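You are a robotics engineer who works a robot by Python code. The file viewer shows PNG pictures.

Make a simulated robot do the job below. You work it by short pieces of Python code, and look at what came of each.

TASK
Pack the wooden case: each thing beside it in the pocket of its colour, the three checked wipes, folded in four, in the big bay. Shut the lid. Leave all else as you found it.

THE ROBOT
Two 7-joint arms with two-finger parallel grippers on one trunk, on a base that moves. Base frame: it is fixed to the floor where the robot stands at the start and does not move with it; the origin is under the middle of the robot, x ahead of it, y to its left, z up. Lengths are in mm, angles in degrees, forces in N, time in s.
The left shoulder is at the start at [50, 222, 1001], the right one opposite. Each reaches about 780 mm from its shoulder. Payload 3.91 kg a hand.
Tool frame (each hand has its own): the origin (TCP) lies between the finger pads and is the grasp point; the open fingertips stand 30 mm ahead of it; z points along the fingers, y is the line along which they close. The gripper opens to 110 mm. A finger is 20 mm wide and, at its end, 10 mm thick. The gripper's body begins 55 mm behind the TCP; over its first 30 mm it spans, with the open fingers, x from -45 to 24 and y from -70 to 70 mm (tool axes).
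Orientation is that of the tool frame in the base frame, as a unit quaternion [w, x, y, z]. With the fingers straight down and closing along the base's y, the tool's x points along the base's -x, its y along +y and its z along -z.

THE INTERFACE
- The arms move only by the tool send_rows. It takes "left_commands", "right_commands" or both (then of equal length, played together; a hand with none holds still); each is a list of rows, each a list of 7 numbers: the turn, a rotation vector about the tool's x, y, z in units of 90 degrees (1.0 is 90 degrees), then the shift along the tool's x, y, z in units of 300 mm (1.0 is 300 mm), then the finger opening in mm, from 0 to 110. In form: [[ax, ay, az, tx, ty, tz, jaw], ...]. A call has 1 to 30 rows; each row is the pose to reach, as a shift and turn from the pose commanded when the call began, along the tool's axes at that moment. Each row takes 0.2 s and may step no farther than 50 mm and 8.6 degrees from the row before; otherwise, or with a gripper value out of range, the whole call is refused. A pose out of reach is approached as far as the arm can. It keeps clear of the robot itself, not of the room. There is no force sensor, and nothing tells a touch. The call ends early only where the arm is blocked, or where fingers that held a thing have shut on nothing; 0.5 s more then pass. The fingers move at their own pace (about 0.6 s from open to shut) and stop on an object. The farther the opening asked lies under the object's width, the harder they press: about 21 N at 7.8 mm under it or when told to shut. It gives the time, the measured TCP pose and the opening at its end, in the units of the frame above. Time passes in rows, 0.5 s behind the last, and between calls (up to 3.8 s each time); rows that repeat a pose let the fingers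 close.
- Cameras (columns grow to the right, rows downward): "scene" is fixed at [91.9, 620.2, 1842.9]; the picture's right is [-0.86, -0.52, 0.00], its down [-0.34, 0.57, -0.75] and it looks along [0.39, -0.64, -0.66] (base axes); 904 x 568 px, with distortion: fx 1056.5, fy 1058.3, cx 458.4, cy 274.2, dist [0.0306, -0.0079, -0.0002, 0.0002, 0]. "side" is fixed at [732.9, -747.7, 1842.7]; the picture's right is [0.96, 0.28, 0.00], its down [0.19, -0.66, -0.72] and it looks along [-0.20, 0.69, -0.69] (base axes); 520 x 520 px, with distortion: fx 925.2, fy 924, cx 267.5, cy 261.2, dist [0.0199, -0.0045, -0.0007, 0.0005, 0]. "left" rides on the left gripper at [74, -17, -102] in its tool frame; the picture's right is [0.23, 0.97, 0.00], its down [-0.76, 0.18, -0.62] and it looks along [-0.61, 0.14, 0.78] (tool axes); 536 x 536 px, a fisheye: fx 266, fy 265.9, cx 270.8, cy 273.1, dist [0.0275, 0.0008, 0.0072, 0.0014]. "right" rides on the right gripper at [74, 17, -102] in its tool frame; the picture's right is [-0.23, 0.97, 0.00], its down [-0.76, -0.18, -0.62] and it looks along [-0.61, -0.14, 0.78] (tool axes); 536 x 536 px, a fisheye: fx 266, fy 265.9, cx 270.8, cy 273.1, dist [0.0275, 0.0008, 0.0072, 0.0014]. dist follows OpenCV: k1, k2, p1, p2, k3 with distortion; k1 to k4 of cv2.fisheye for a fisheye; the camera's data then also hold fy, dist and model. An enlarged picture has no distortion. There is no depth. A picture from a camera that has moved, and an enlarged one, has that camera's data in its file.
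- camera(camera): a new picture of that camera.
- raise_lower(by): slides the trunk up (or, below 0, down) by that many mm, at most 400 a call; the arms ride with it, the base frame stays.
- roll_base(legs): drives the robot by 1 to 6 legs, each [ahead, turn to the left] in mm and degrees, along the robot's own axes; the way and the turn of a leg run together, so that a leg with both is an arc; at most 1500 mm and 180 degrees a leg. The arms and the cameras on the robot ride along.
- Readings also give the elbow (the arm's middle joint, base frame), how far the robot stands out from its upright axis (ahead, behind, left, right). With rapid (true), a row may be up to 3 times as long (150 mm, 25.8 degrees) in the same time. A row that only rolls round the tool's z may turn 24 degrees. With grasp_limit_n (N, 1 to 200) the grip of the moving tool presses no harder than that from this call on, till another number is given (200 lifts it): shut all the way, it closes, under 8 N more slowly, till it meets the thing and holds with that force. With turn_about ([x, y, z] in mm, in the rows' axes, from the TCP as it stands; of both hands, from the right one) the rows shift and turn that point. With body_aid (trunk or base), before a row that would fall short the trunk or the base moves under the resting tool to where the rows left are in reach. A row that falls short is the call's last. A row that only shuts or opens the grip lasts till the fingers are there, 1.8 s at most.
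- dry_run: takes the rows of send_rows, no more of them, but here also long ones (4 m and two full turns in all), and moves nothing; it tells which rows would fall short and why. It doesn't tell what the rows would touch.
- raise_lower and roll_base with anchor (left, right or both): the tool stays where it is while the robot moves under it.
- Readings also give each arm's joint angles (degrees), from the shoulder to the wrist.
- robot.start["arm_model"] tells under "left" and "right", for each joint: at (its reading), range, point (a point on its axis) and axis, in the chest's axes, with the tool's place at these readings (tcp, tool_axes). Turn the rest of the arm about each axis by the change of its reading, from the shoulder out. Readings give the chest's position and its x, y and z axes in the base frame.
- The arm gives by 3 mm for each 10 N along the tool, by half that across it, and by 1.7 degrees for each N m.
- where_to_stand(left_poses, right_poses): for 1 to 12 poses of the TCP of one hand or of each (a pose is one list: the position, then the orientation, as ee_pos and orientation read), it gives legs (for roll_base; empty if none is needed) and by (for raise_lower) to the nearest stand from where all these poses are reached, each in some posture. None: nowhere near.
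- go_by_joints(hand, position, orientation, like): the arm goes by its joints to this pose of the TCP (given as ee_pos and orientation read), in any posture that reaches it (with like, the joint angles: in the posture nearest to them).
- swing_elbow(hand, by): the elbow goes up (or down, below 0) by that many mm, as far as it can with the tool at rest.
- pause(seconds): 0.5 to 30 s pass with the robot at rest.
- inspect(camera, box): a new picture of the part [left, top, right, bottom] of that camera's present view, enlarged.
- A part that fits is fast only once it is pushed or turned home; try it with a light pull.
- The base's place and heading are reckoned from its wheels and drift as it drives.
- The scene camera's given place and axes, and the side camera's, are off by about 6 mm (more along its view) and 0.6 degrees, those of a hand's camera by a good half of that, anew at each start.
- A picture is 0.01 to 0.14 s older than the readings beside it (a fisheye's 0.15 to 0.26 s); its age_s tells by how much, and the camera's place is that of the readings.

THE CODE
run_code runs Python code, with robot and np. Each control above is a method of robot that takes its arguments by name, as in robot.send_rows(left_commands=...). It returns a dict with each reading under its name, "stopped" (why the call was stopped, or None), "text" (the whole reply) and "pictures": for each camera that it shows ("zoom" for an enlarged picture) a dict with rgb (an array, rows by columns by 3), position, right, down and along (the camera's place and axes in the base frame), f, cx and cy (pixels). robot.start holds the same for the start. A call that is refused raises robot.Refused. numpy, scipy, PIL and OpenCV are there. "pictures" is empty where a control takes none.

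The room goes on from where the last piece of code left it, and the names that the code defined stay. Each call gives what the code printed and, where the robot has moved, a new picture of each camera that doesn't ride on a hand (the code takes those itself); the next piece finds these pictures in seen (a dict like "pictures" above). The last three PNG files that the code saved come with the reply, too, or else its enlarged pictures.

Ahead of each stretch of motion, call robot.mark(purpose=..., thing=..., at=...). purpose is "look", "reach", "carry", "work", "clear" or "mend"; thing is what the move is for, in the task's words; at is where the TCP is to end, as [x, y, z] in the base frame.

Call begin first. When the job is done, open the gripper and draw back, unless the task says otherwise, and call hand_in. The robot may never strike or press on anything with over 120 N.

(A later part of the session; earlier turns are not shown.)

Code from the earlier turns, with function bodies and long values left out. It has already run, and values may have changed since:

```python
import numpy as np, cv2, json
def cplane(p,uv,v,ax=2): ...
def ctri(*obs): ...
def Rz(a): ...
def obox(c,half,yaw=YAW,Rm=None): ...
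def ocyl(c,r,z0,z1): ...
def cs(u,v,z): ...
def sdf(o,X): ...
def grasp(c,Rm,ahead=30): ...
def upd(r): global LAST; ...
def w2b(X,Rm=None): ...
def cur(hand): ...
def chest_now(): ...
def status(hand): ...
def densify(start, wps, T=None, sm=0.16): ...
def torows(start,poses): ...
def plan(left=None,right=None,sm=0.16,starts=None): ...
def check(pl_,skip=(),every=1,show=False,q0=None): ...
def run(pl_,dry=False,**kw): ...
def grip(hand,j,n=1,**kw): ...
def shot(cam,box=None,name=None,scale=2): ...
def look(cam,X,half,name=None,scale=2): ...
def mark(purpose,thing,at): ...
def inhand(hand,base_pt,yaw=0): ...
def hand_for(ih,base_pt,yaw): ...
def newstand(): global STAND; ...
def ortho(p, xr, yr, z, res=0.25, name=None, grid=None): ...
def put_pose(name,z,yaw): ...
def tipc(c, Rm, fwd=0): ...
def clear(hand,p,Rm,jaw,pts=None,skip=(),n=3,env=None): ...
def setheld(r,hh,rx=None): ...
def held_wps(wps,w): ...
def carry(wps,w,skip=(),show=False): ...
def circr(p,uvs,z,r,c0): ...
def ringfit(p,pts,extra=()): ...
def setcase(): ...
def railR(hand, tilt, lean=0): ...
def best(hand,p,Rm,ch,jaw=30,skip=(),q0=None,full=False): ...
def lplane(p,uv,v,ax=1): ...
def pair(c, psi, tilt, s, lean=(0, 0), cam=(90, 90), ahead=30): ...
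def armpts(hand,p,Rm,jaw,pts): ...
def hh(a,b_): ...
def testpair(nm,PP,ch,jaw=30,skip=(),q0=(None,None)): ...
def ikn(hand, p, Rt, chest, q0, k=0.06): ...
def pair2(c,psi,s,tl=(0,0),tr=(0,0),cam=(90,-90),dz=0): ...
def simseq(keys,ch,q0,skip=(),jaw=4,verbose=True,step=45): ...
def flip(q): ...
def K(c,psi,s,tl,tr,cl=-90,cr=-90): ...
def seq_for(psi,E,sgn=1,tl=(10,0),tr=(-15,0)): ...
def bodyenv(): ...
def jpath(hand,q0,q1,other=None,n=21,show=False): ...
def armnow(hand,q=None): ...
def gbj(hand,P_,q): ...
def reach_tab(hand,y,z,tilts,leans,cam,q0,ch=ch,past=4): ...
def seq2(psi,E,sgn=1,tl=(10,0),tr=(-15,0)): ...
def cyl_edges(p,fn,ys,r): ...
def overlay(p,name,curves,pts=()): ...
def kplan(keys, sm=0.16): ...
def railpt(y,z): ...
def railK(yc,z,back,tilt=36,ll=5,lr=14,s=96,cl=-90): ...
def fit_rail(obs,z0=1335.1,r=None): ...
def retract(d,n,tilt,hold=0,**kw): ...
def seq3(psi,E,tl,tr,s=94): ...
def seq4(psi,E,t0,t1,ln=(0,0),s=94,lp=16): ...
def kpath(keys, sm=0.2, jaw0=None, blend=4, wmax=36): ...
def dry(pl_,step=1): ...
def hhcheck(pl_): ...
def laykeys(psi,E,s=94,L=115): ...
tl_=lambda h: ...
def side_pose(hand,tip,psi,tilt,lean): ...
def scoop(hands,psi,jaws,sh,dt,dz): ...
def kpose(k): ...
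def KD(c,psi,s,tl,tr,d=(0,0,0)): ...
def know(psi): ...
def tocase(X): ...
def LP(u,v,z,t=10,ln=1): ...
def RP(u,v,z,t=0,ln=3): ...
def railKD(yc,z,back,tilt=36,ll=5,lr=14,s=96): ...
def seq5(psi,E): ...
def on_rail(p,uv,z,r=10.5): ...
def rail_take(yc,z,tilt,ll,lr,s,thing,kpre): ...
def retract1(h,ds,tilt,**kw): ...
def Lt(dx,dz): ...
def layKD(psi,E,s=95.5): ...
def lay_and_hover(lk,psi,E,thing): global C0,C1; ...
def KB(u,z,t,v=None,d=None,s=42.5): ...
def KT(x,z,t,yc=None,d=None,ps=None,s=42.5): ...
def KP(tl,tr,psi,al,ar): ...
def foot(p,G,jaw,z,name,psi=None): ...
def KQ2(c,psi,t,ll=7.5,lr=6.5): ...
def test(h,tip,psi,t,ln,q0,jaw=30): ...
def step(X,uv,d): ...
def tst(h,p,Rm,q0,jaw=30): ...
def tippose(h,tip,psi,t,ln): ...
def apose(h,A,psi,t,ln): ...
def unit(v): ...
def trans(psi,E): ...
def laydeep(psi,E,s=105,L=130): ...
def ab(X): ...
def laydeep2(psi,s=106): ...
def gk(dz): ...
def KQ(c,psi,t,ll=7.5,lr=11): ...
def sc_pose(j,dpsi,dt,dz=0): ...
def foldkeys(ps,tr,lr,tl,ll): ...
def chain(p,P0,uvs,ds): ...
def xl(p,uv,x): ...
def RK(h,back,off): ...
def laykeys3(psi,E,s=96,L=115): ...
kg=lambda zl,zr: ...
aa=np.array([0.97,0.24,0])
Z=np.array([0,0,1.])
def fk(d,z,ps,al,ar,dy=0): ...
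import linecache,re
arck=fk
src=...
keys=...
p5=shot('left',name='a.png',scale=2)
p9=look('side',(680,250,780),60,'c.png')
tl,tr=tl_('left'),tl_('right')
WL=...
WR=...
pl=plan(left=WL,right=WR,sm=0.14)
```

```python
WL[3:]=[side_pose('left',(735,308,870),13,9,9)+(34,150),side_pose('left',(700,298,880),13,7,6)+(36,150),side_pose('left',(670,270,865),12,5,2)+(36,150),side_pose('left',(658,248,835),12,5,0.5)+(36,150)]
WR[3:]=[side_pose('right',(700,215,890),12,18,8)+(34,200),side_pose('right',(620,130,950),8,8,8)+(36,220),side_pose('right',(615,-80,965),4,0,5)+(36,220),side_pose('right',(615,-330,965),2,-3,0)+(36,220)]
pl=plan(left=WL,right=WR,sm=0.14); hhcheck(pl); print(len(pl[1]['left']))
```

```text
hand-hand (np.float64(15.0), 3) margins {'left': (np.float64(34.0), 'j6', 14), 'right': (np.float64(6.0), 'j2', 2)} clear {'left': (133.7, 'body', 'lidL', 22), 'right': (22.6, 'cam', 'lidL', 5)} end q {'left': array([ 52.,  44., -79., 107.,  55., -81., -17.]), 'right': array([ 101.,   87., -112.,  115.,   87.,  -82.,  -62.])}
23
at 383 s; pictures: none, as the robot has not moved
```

```python
mark('reach','orange checked wipe',(658,248,812)); r=run(pl)
p5=shot('left',name='a.png',scale=2); p9=look('side',(690,250,780),60,'c.png')
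ortho(p5,(610,800),(160,340),784,0.22,'b.png',grid=20);
```

```text
left err [ 0.1  0.5 -0.9] deg [-0. -0.  0.]
left p [655.5 248.2 864. ] tip [658.1 248.5 834.1] z [ 0.09  0.01 -1.  ] y [0.97 0.21 0.09] grip 36.0 q [51.7, 44.3, -79.2, 107.3, 54.6, -80.3, -16.8] elb [481.0, 487.0, 1102.0] chest [268.9, 61.4, 1239.7] t 388.3
right err [-0.7  0.1  0.4] deg [ 0.1 -0.1 -0. ]
right p [ 615.9 -329.8  995.4] tip [ 614.4 -329.8  965.4] z [-0.05 -0.   -1.  ] y [-1.   -0.04  0.05] grip 36.7 q [103.7, 87.2, -115.0, 114.9, 87.2, -82.0, -62.2] elb [376.0, -453.0, 1239.0] chest [268.9, 61.4, 1239.7] t 388.3
at 388 s; pictures: scene, side, a.png, c.png, b.png
```

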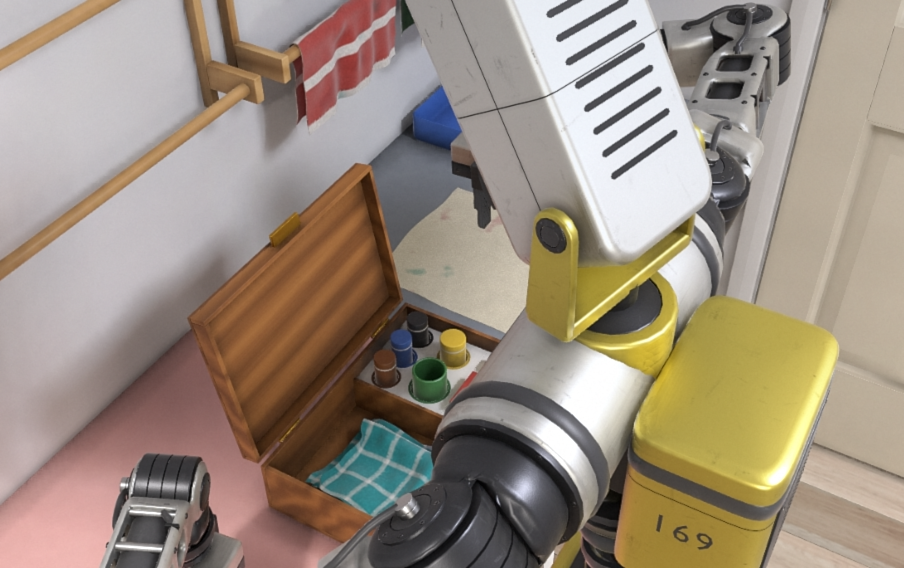

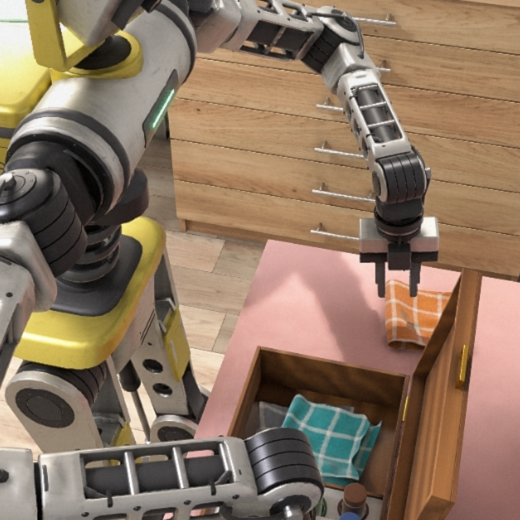

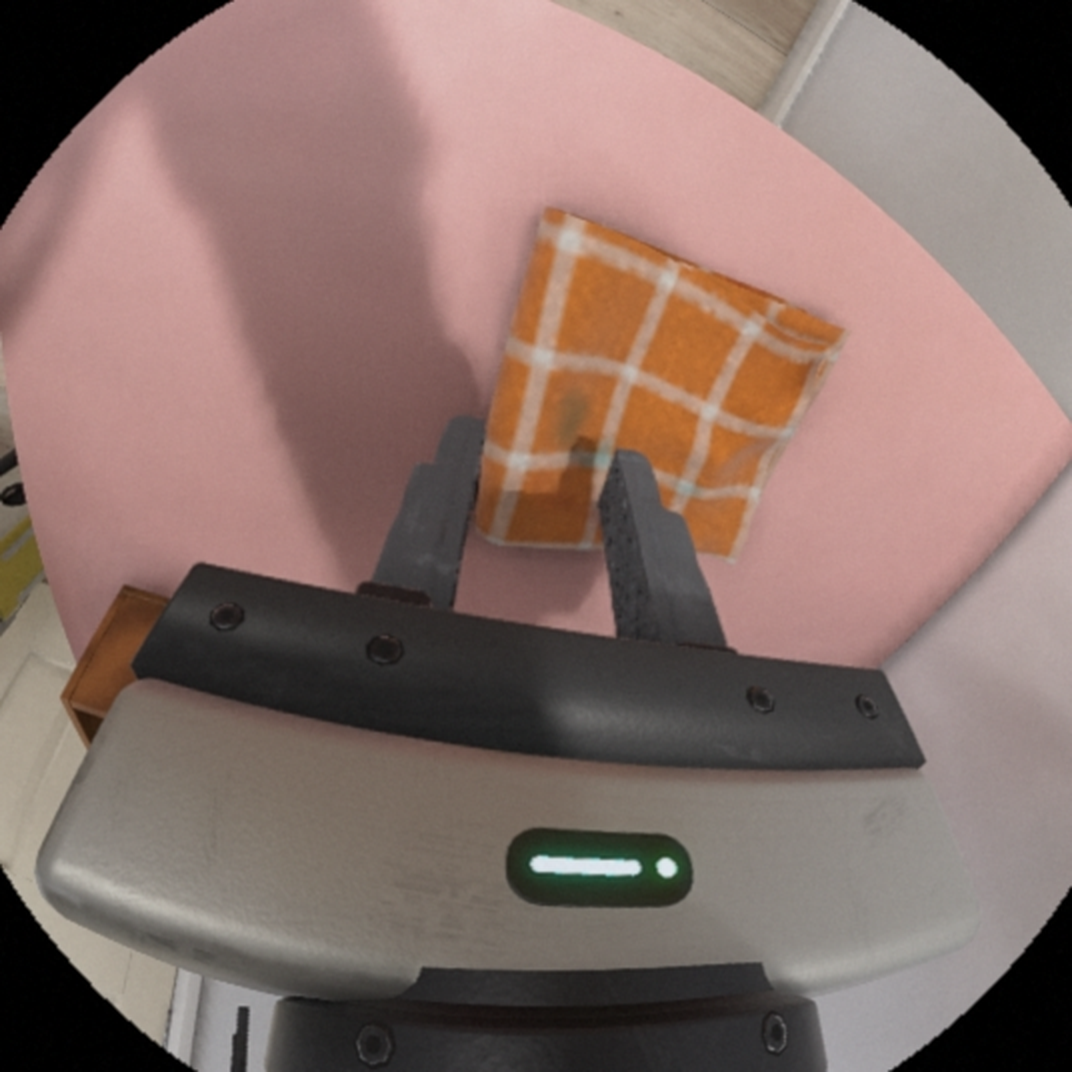

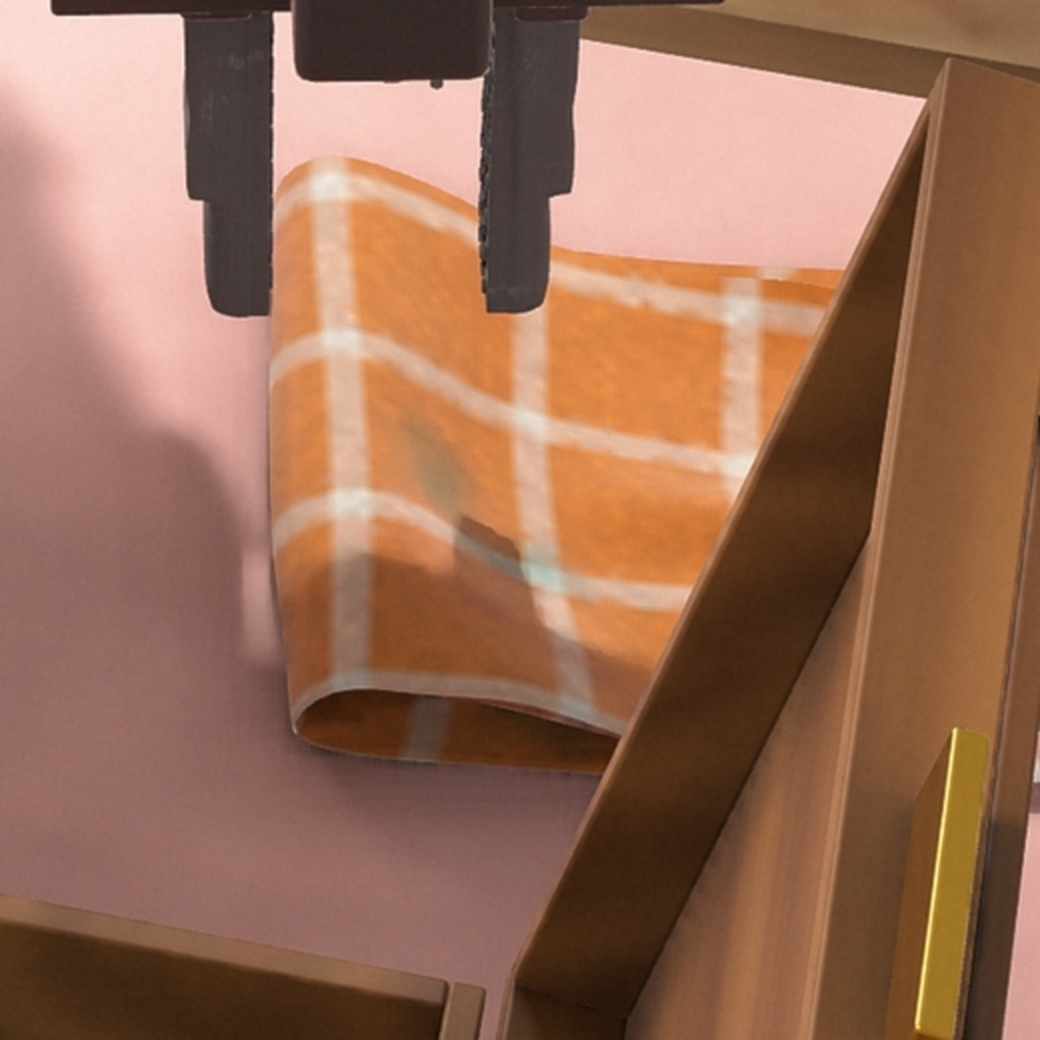

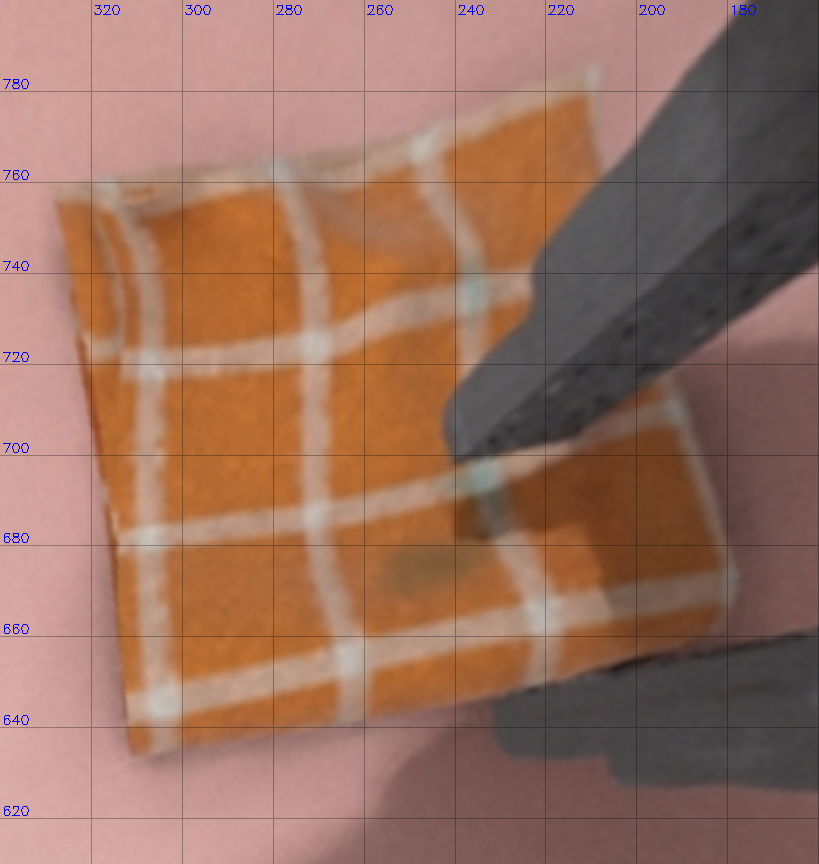

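```python
p7=shot('left',[335,135,435,235],'a.png',scale=2); p8=shot('left',[225,90,435,300],'b.png',scale=2)
print([ctri((p5,a_),(p9,b2)) for a_,b2 in (((568,238),(330,186)),((541,357),(343,343)),((518,463),(352,502)),((628,372),(530,420)),((601,460),(541,574)),((709,411),(740,466)))])
```

```text
[(array([642.9, 305.6, 797.2]), [0.3, 0.3]), (array([652.3, 266.9, 797.3]), [0.5, 0.5]), (array([661.1, 227.5, 799. ]), [0.4, 0.4]), (array([687.1, 270.7, 783.3]), [0.7, 0.7]), (array([695.3, 233.5, 784.2]), [0.5, 0.5]), (array([725.4, 270.6, 782.7]), [0.6, 0.6])]
at 388 s; pictures: a.png, b.png
```

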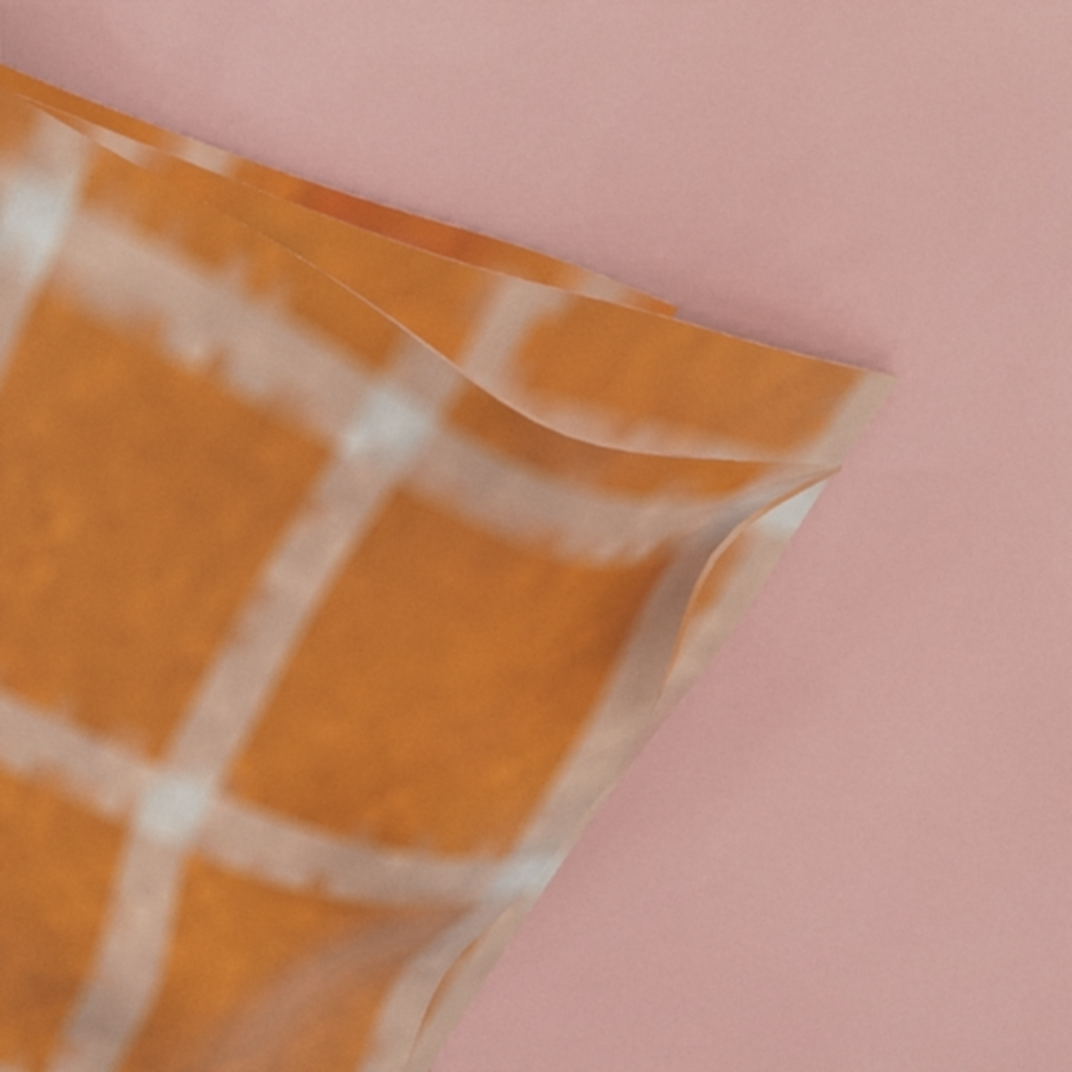

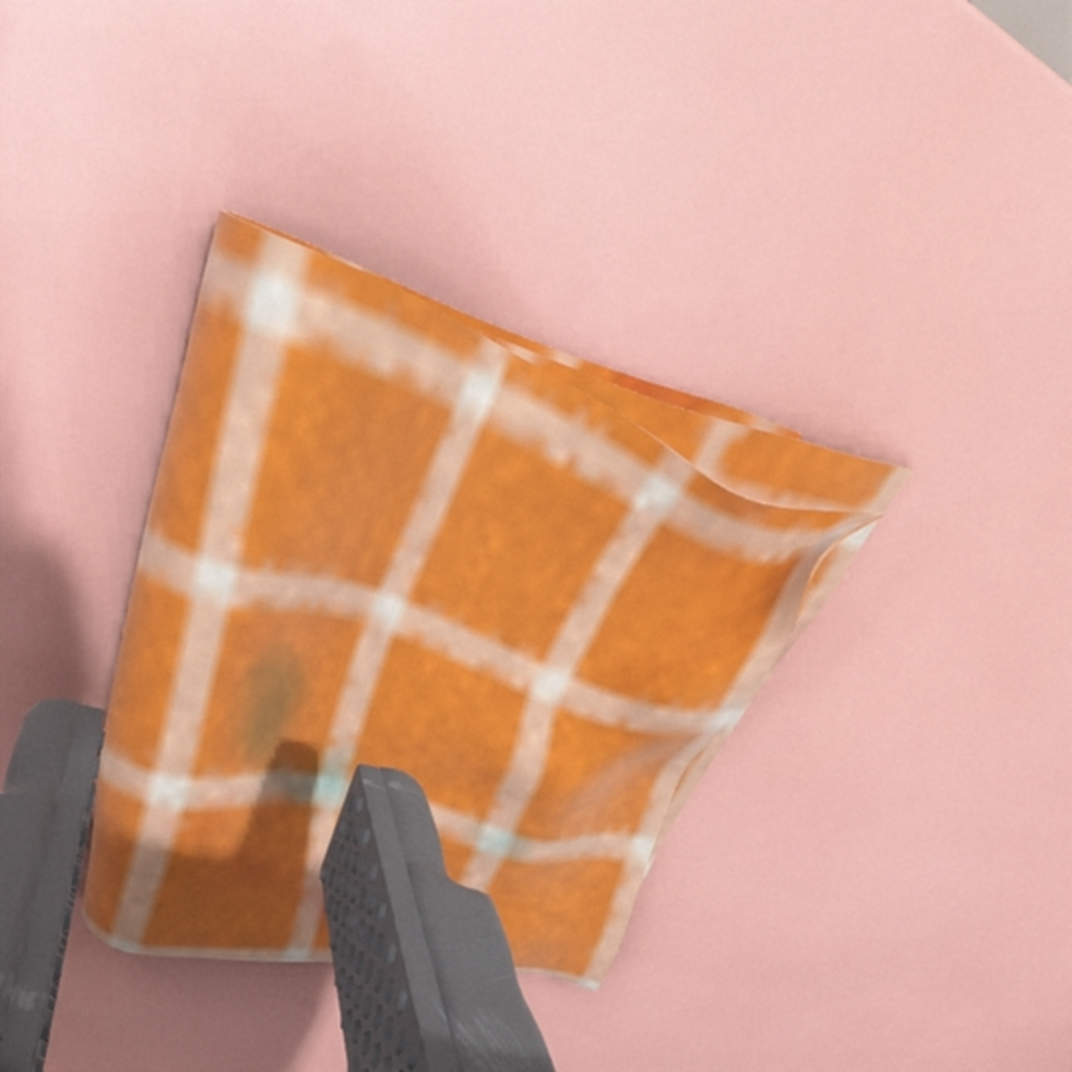

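```python
PSI=13; G=np.array([659,252.0])
pl=plan(left=[side_pose('left',(*G,805),PSI,5,0.5)+(36,80),side_pose('left',(*G,787),PSI,5,0.5)+(36,40),side_pose('left',(*G,781.8),PSI,5,0.5)+(36,18)],sm=0.12); r=run(pl)
p7=shot('left',[190,130,360,300],'a.png',scale=2); p9=look('side',(670,250,790),45,'c.png')
```

```text
left err [0.5 0.1 0.4] deg [ 0.1  0.  -0.1]
left p [656.9 251.7 812.1] tip [659.5 252.1 782.2] z [ 0.09  0.01 -1.  ] y [0.97 0.22 0.09] grip 35.8 q [47.3, 41.7, -81.1, 99.6, 50.4, -73.9, -18.1] elb [476.0, 476.0, 1082.0] chest [268.8, 61.4, 1239.7] t 390.0
at 390 s; pictures: scene, side, a.png, c.png
```

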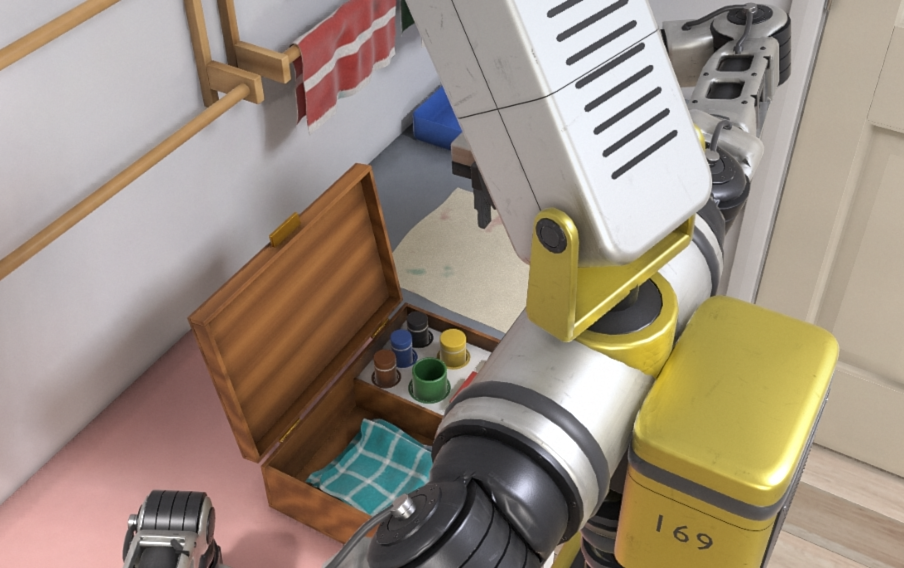

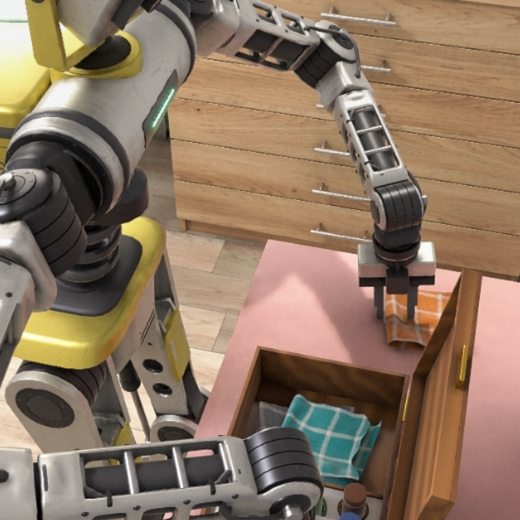

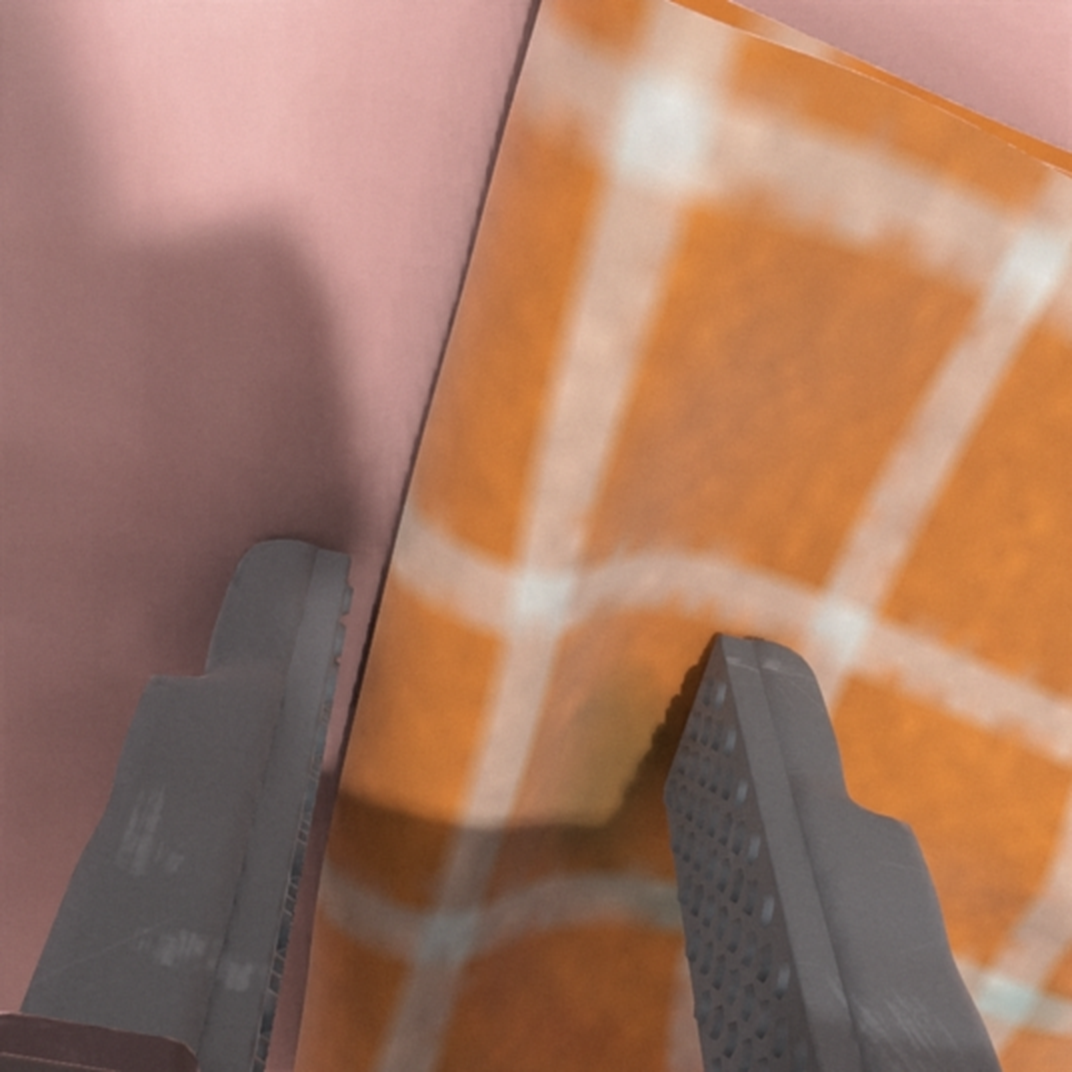

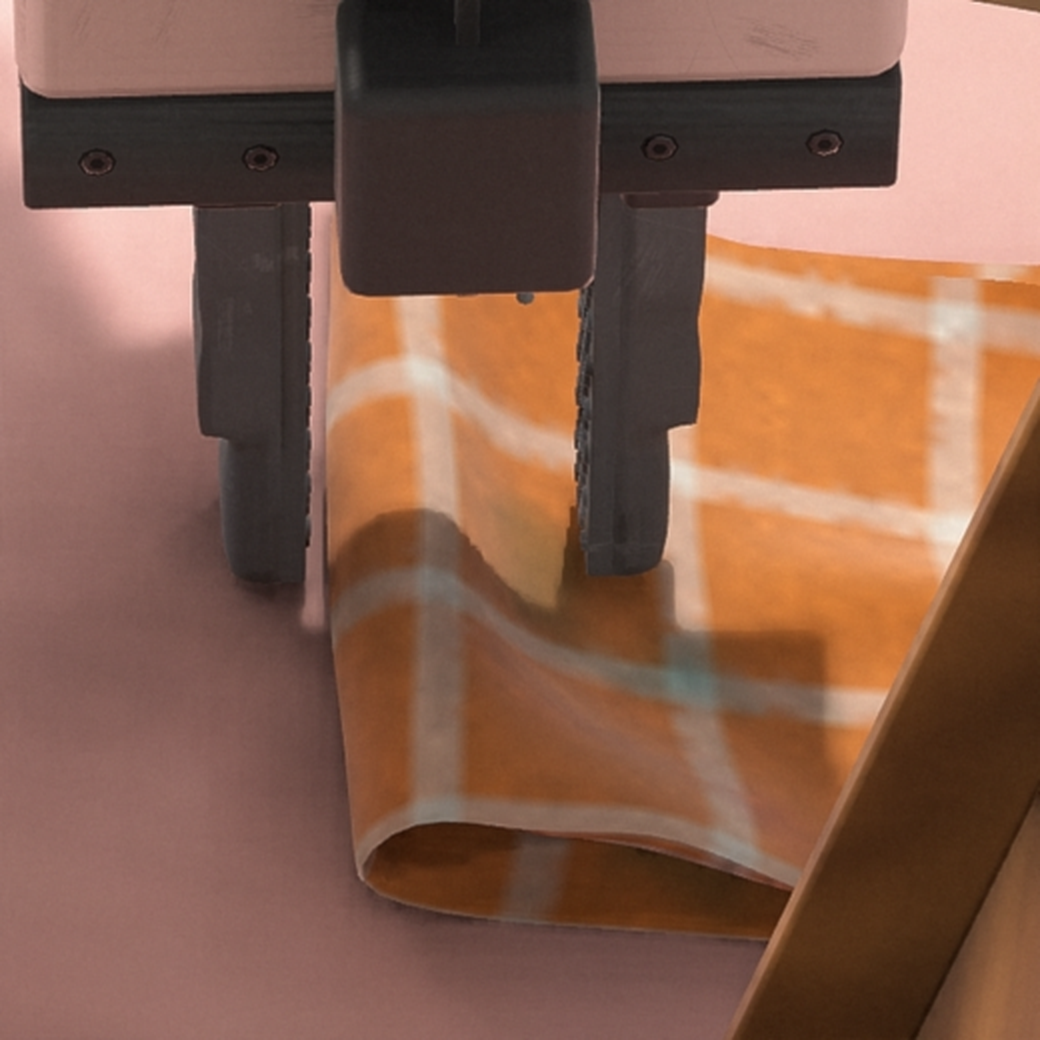

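```python
mark('work','orange checked wipe',cur('left')[0]+[14,3,0])
r=run(scoop(['left'],PSI,(30,24,18,13,0,0),(3,6,9,11.5,15,15),(0.3,0.6,1,1,1,1),(0,0,0,0,0.3,0.5)))
p7=shot('left',[190,130,360,300],'a.png',scale=2); p9=look('side',(670,250,790),45,'c.png')
```

```text
left err [-0.4 -0.3  0.5] deg [ 0.2 -0.2 -0.1]
left p [670.7 254.7 813. ] tip [673.9 255.3 783.2] z [ 0.11  0.02 -0.99] y [0.97 0.22 0.11] grip 10.3 q [48.0, 41.0, -80.7, 97.5, 50.1, -73.4, -19.3] elb [480.0, 474.0, 1083.0] chest [268.8, 61.3, 1239.7] t 391.5
at 392 s; pictures: scene, side, a.png, c.png
```

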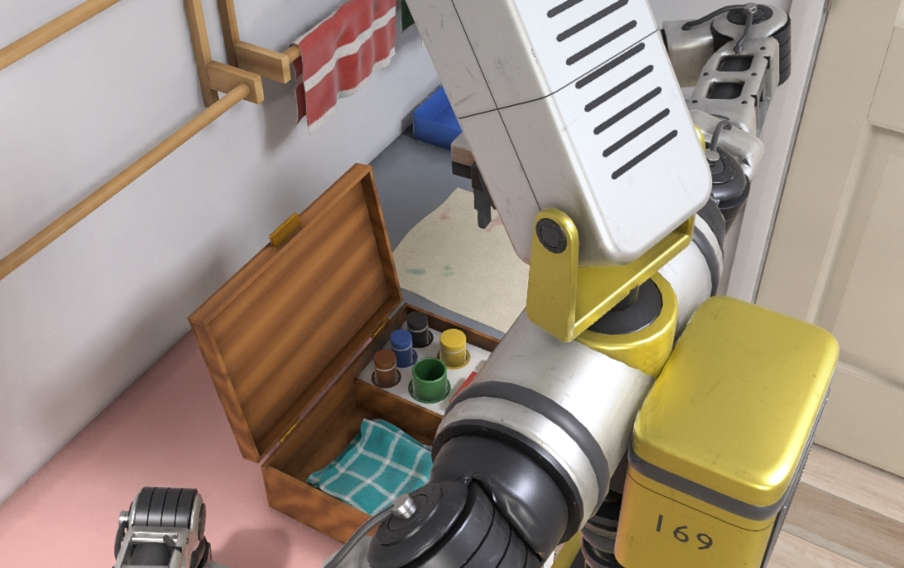

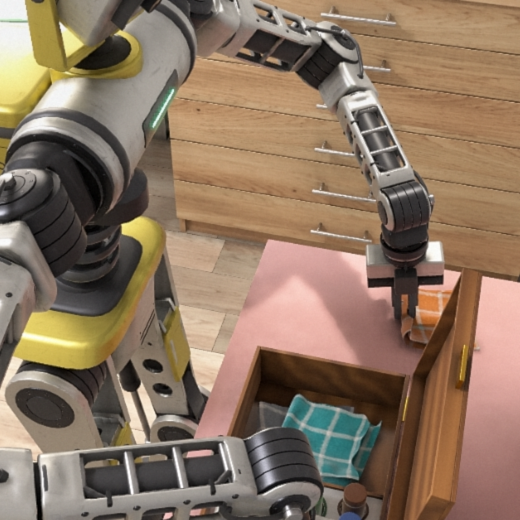

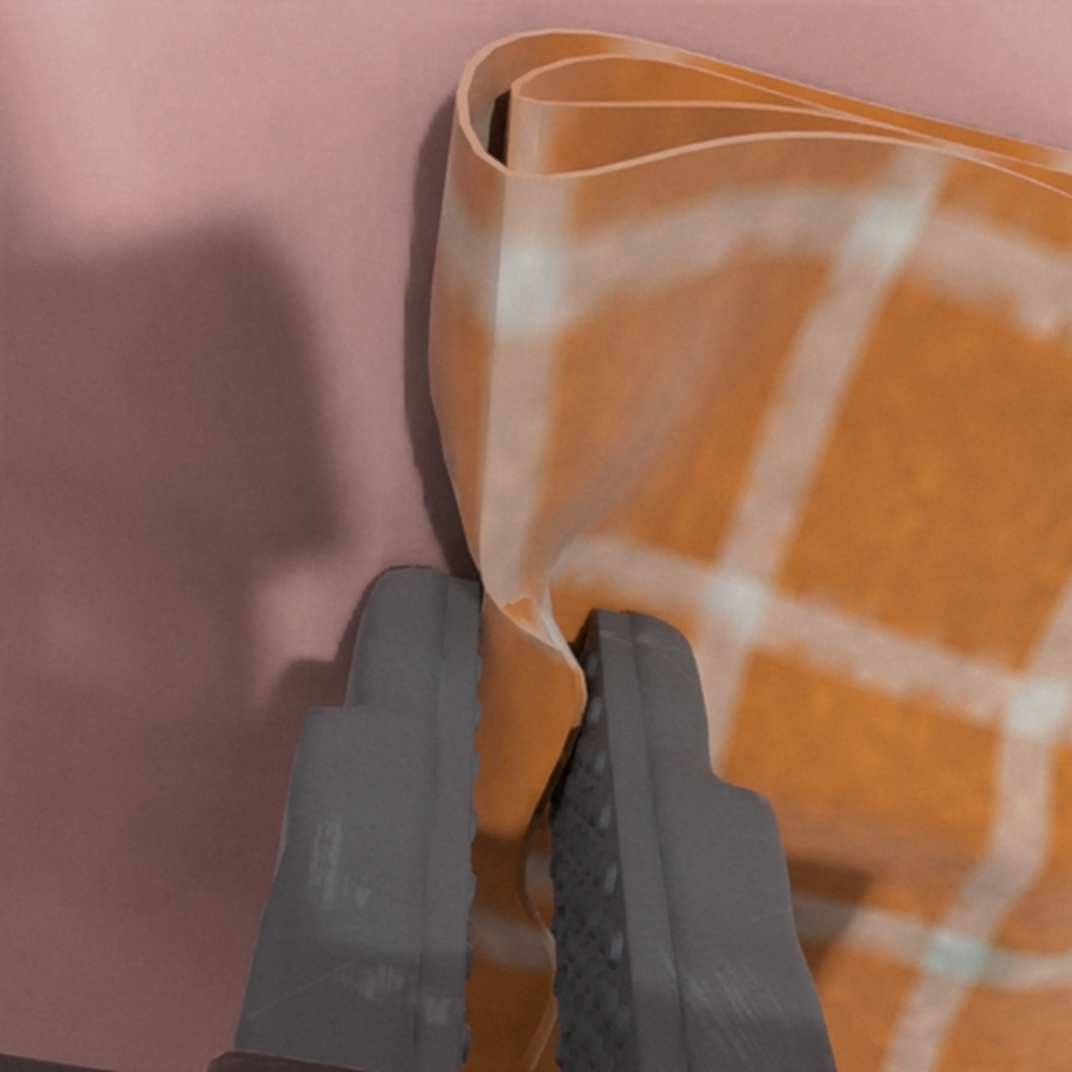

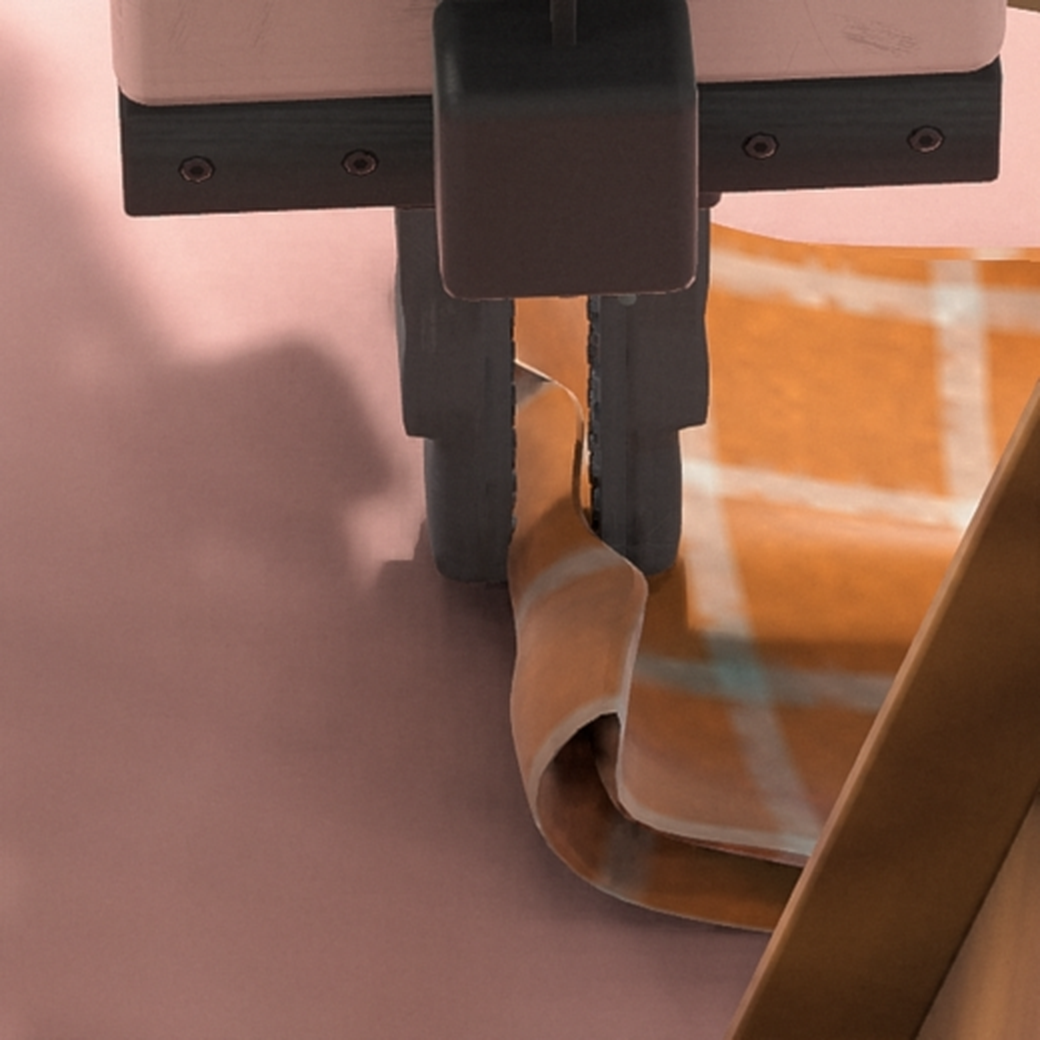

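```python
t0=tl_('left')
pl=plan(left=[side_pose('left',t0+[0,0,3],PSI,6,0.5)+(0,8),side_pose('left',t0+[4,1,25],PSI,7,0.5)+(0,50),side_pose('left',t0+[6,1,95],PSI,9,0.5)+(0,110)],sm=0.14)
mark('carry','orange checked wipe',cs(-25,71,850)); r=run(pl)
p7=shot('left',[170,90,380,300],'a.png',scale=2); p9=look('side',(680,250,835),55,'c.png')
```

```text
left err [ 0.4  0.8 -0.5] deg [0.  0.1 0.4]
left p [675.7 256.3 907.3] tip [680.3 257.1 877.7] z [ 0.15  0.03 -0.99] y [0.96 0.23 0.15] grip 3.1 q [54.9, 45.7, -75.6, 110.3, 55.1, -84.7, -16.0] elb [484.0, 493.0, 1116.0] chest [268.9, 61.4, 1239.7] t 393.7
at 394 s; pictures: scene, side, a.png, c.png
```

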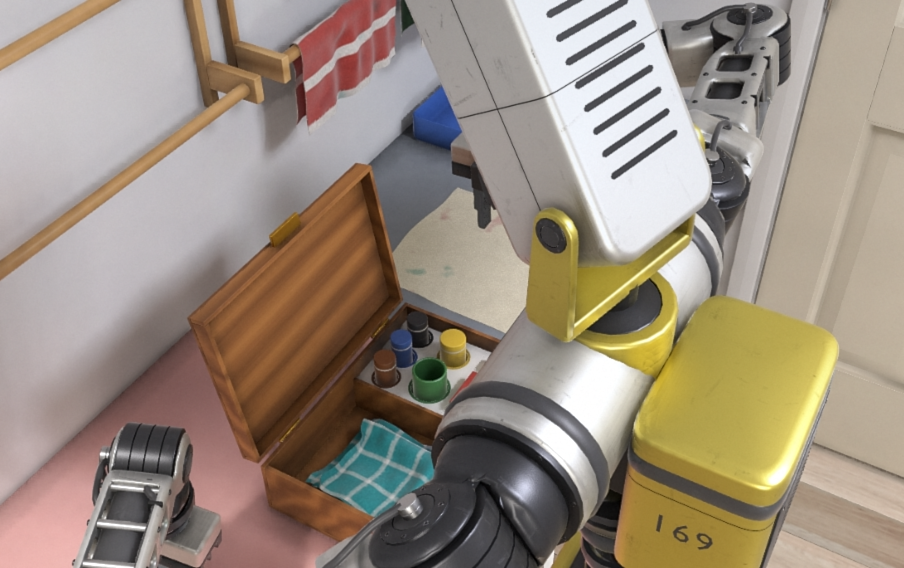

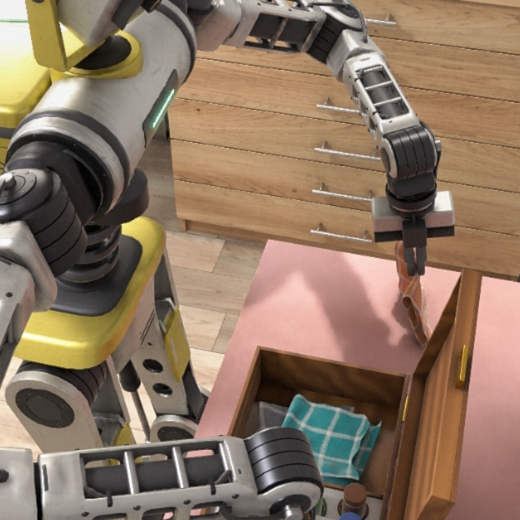

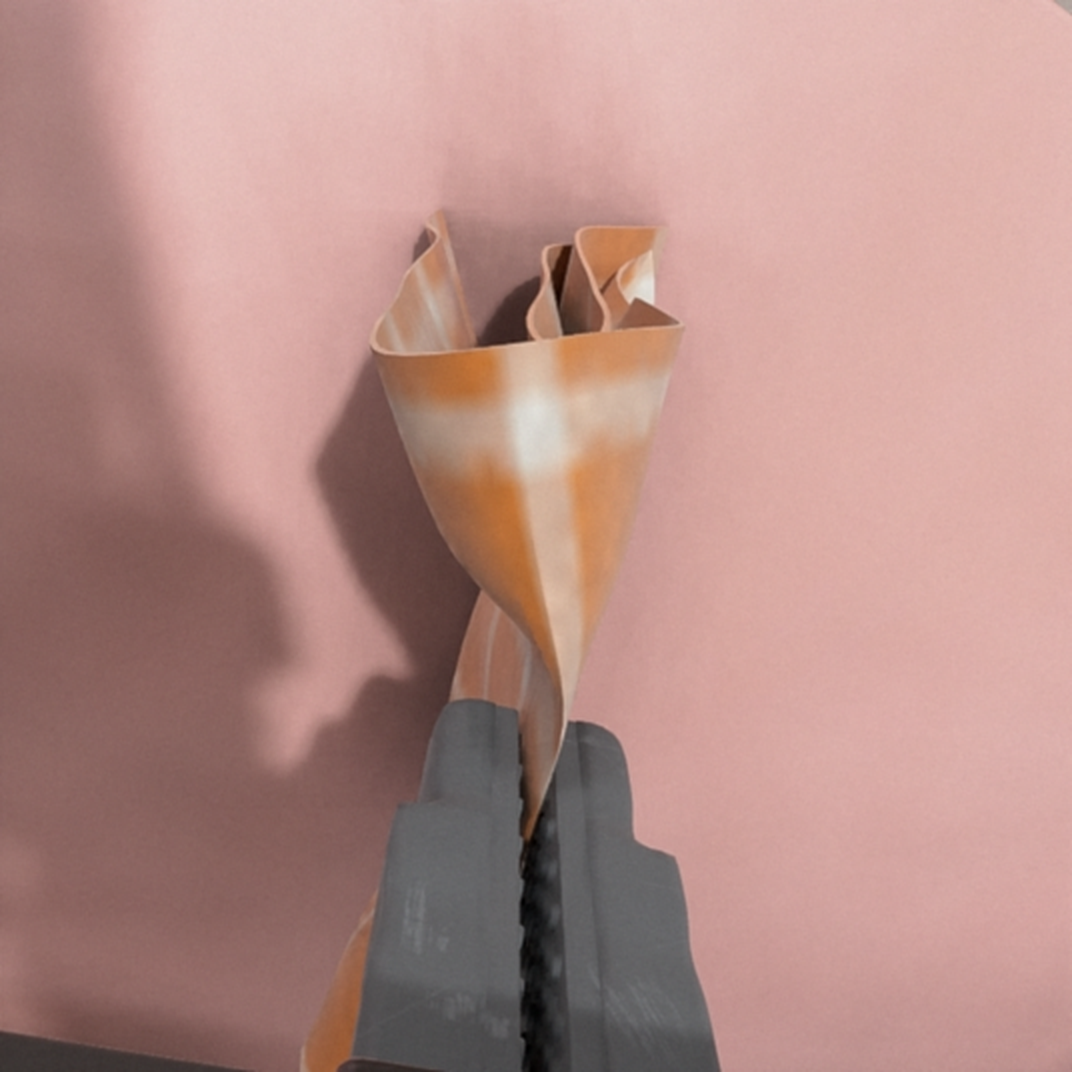

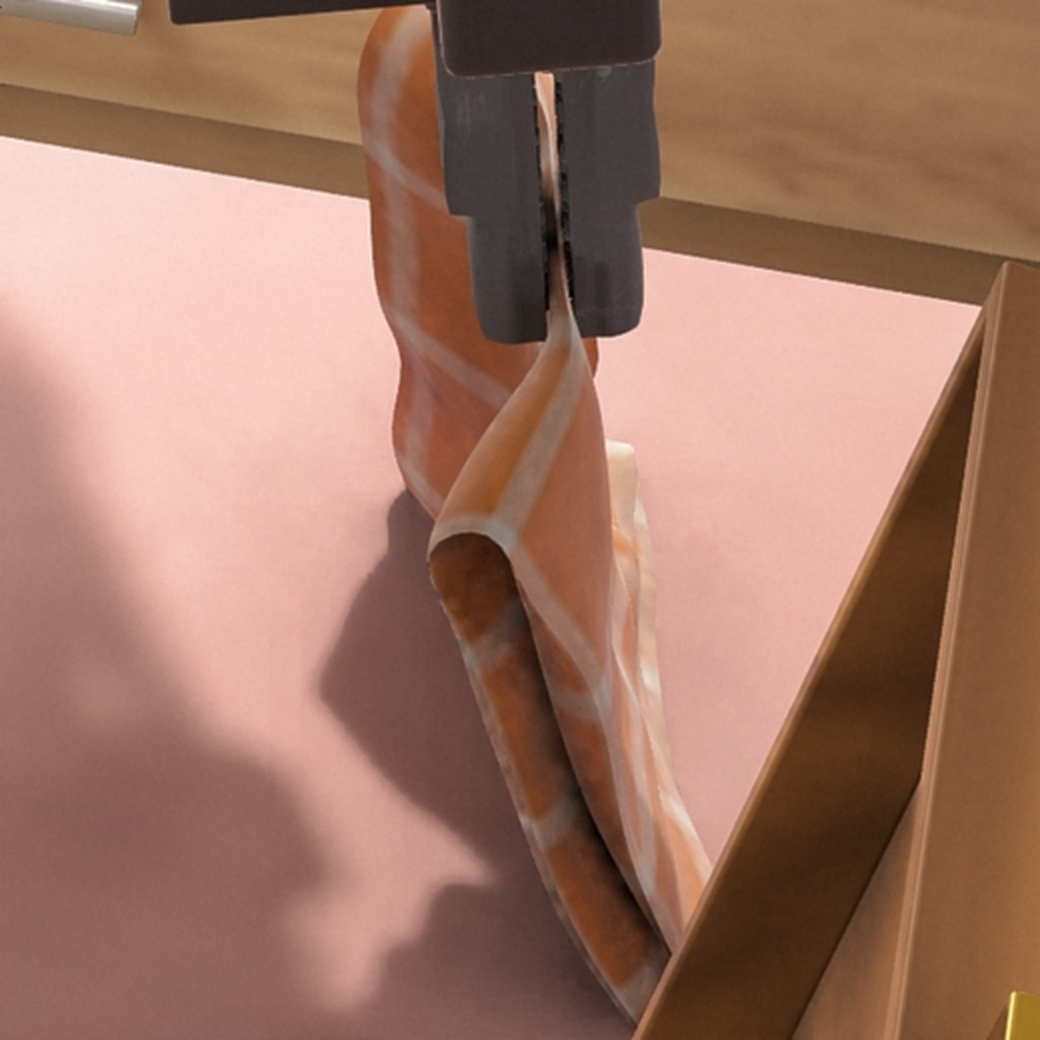

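```python
p7=shot('left',[240,118,310,188],'a.png',scale=2); p8=look('right',(690,250,835),28,'b.png'); p9=shot('scene',[100,500,260,568],'c.png',scale=1)
```

```text
at 394 s; pictures: a.png, b.png, c.png
```

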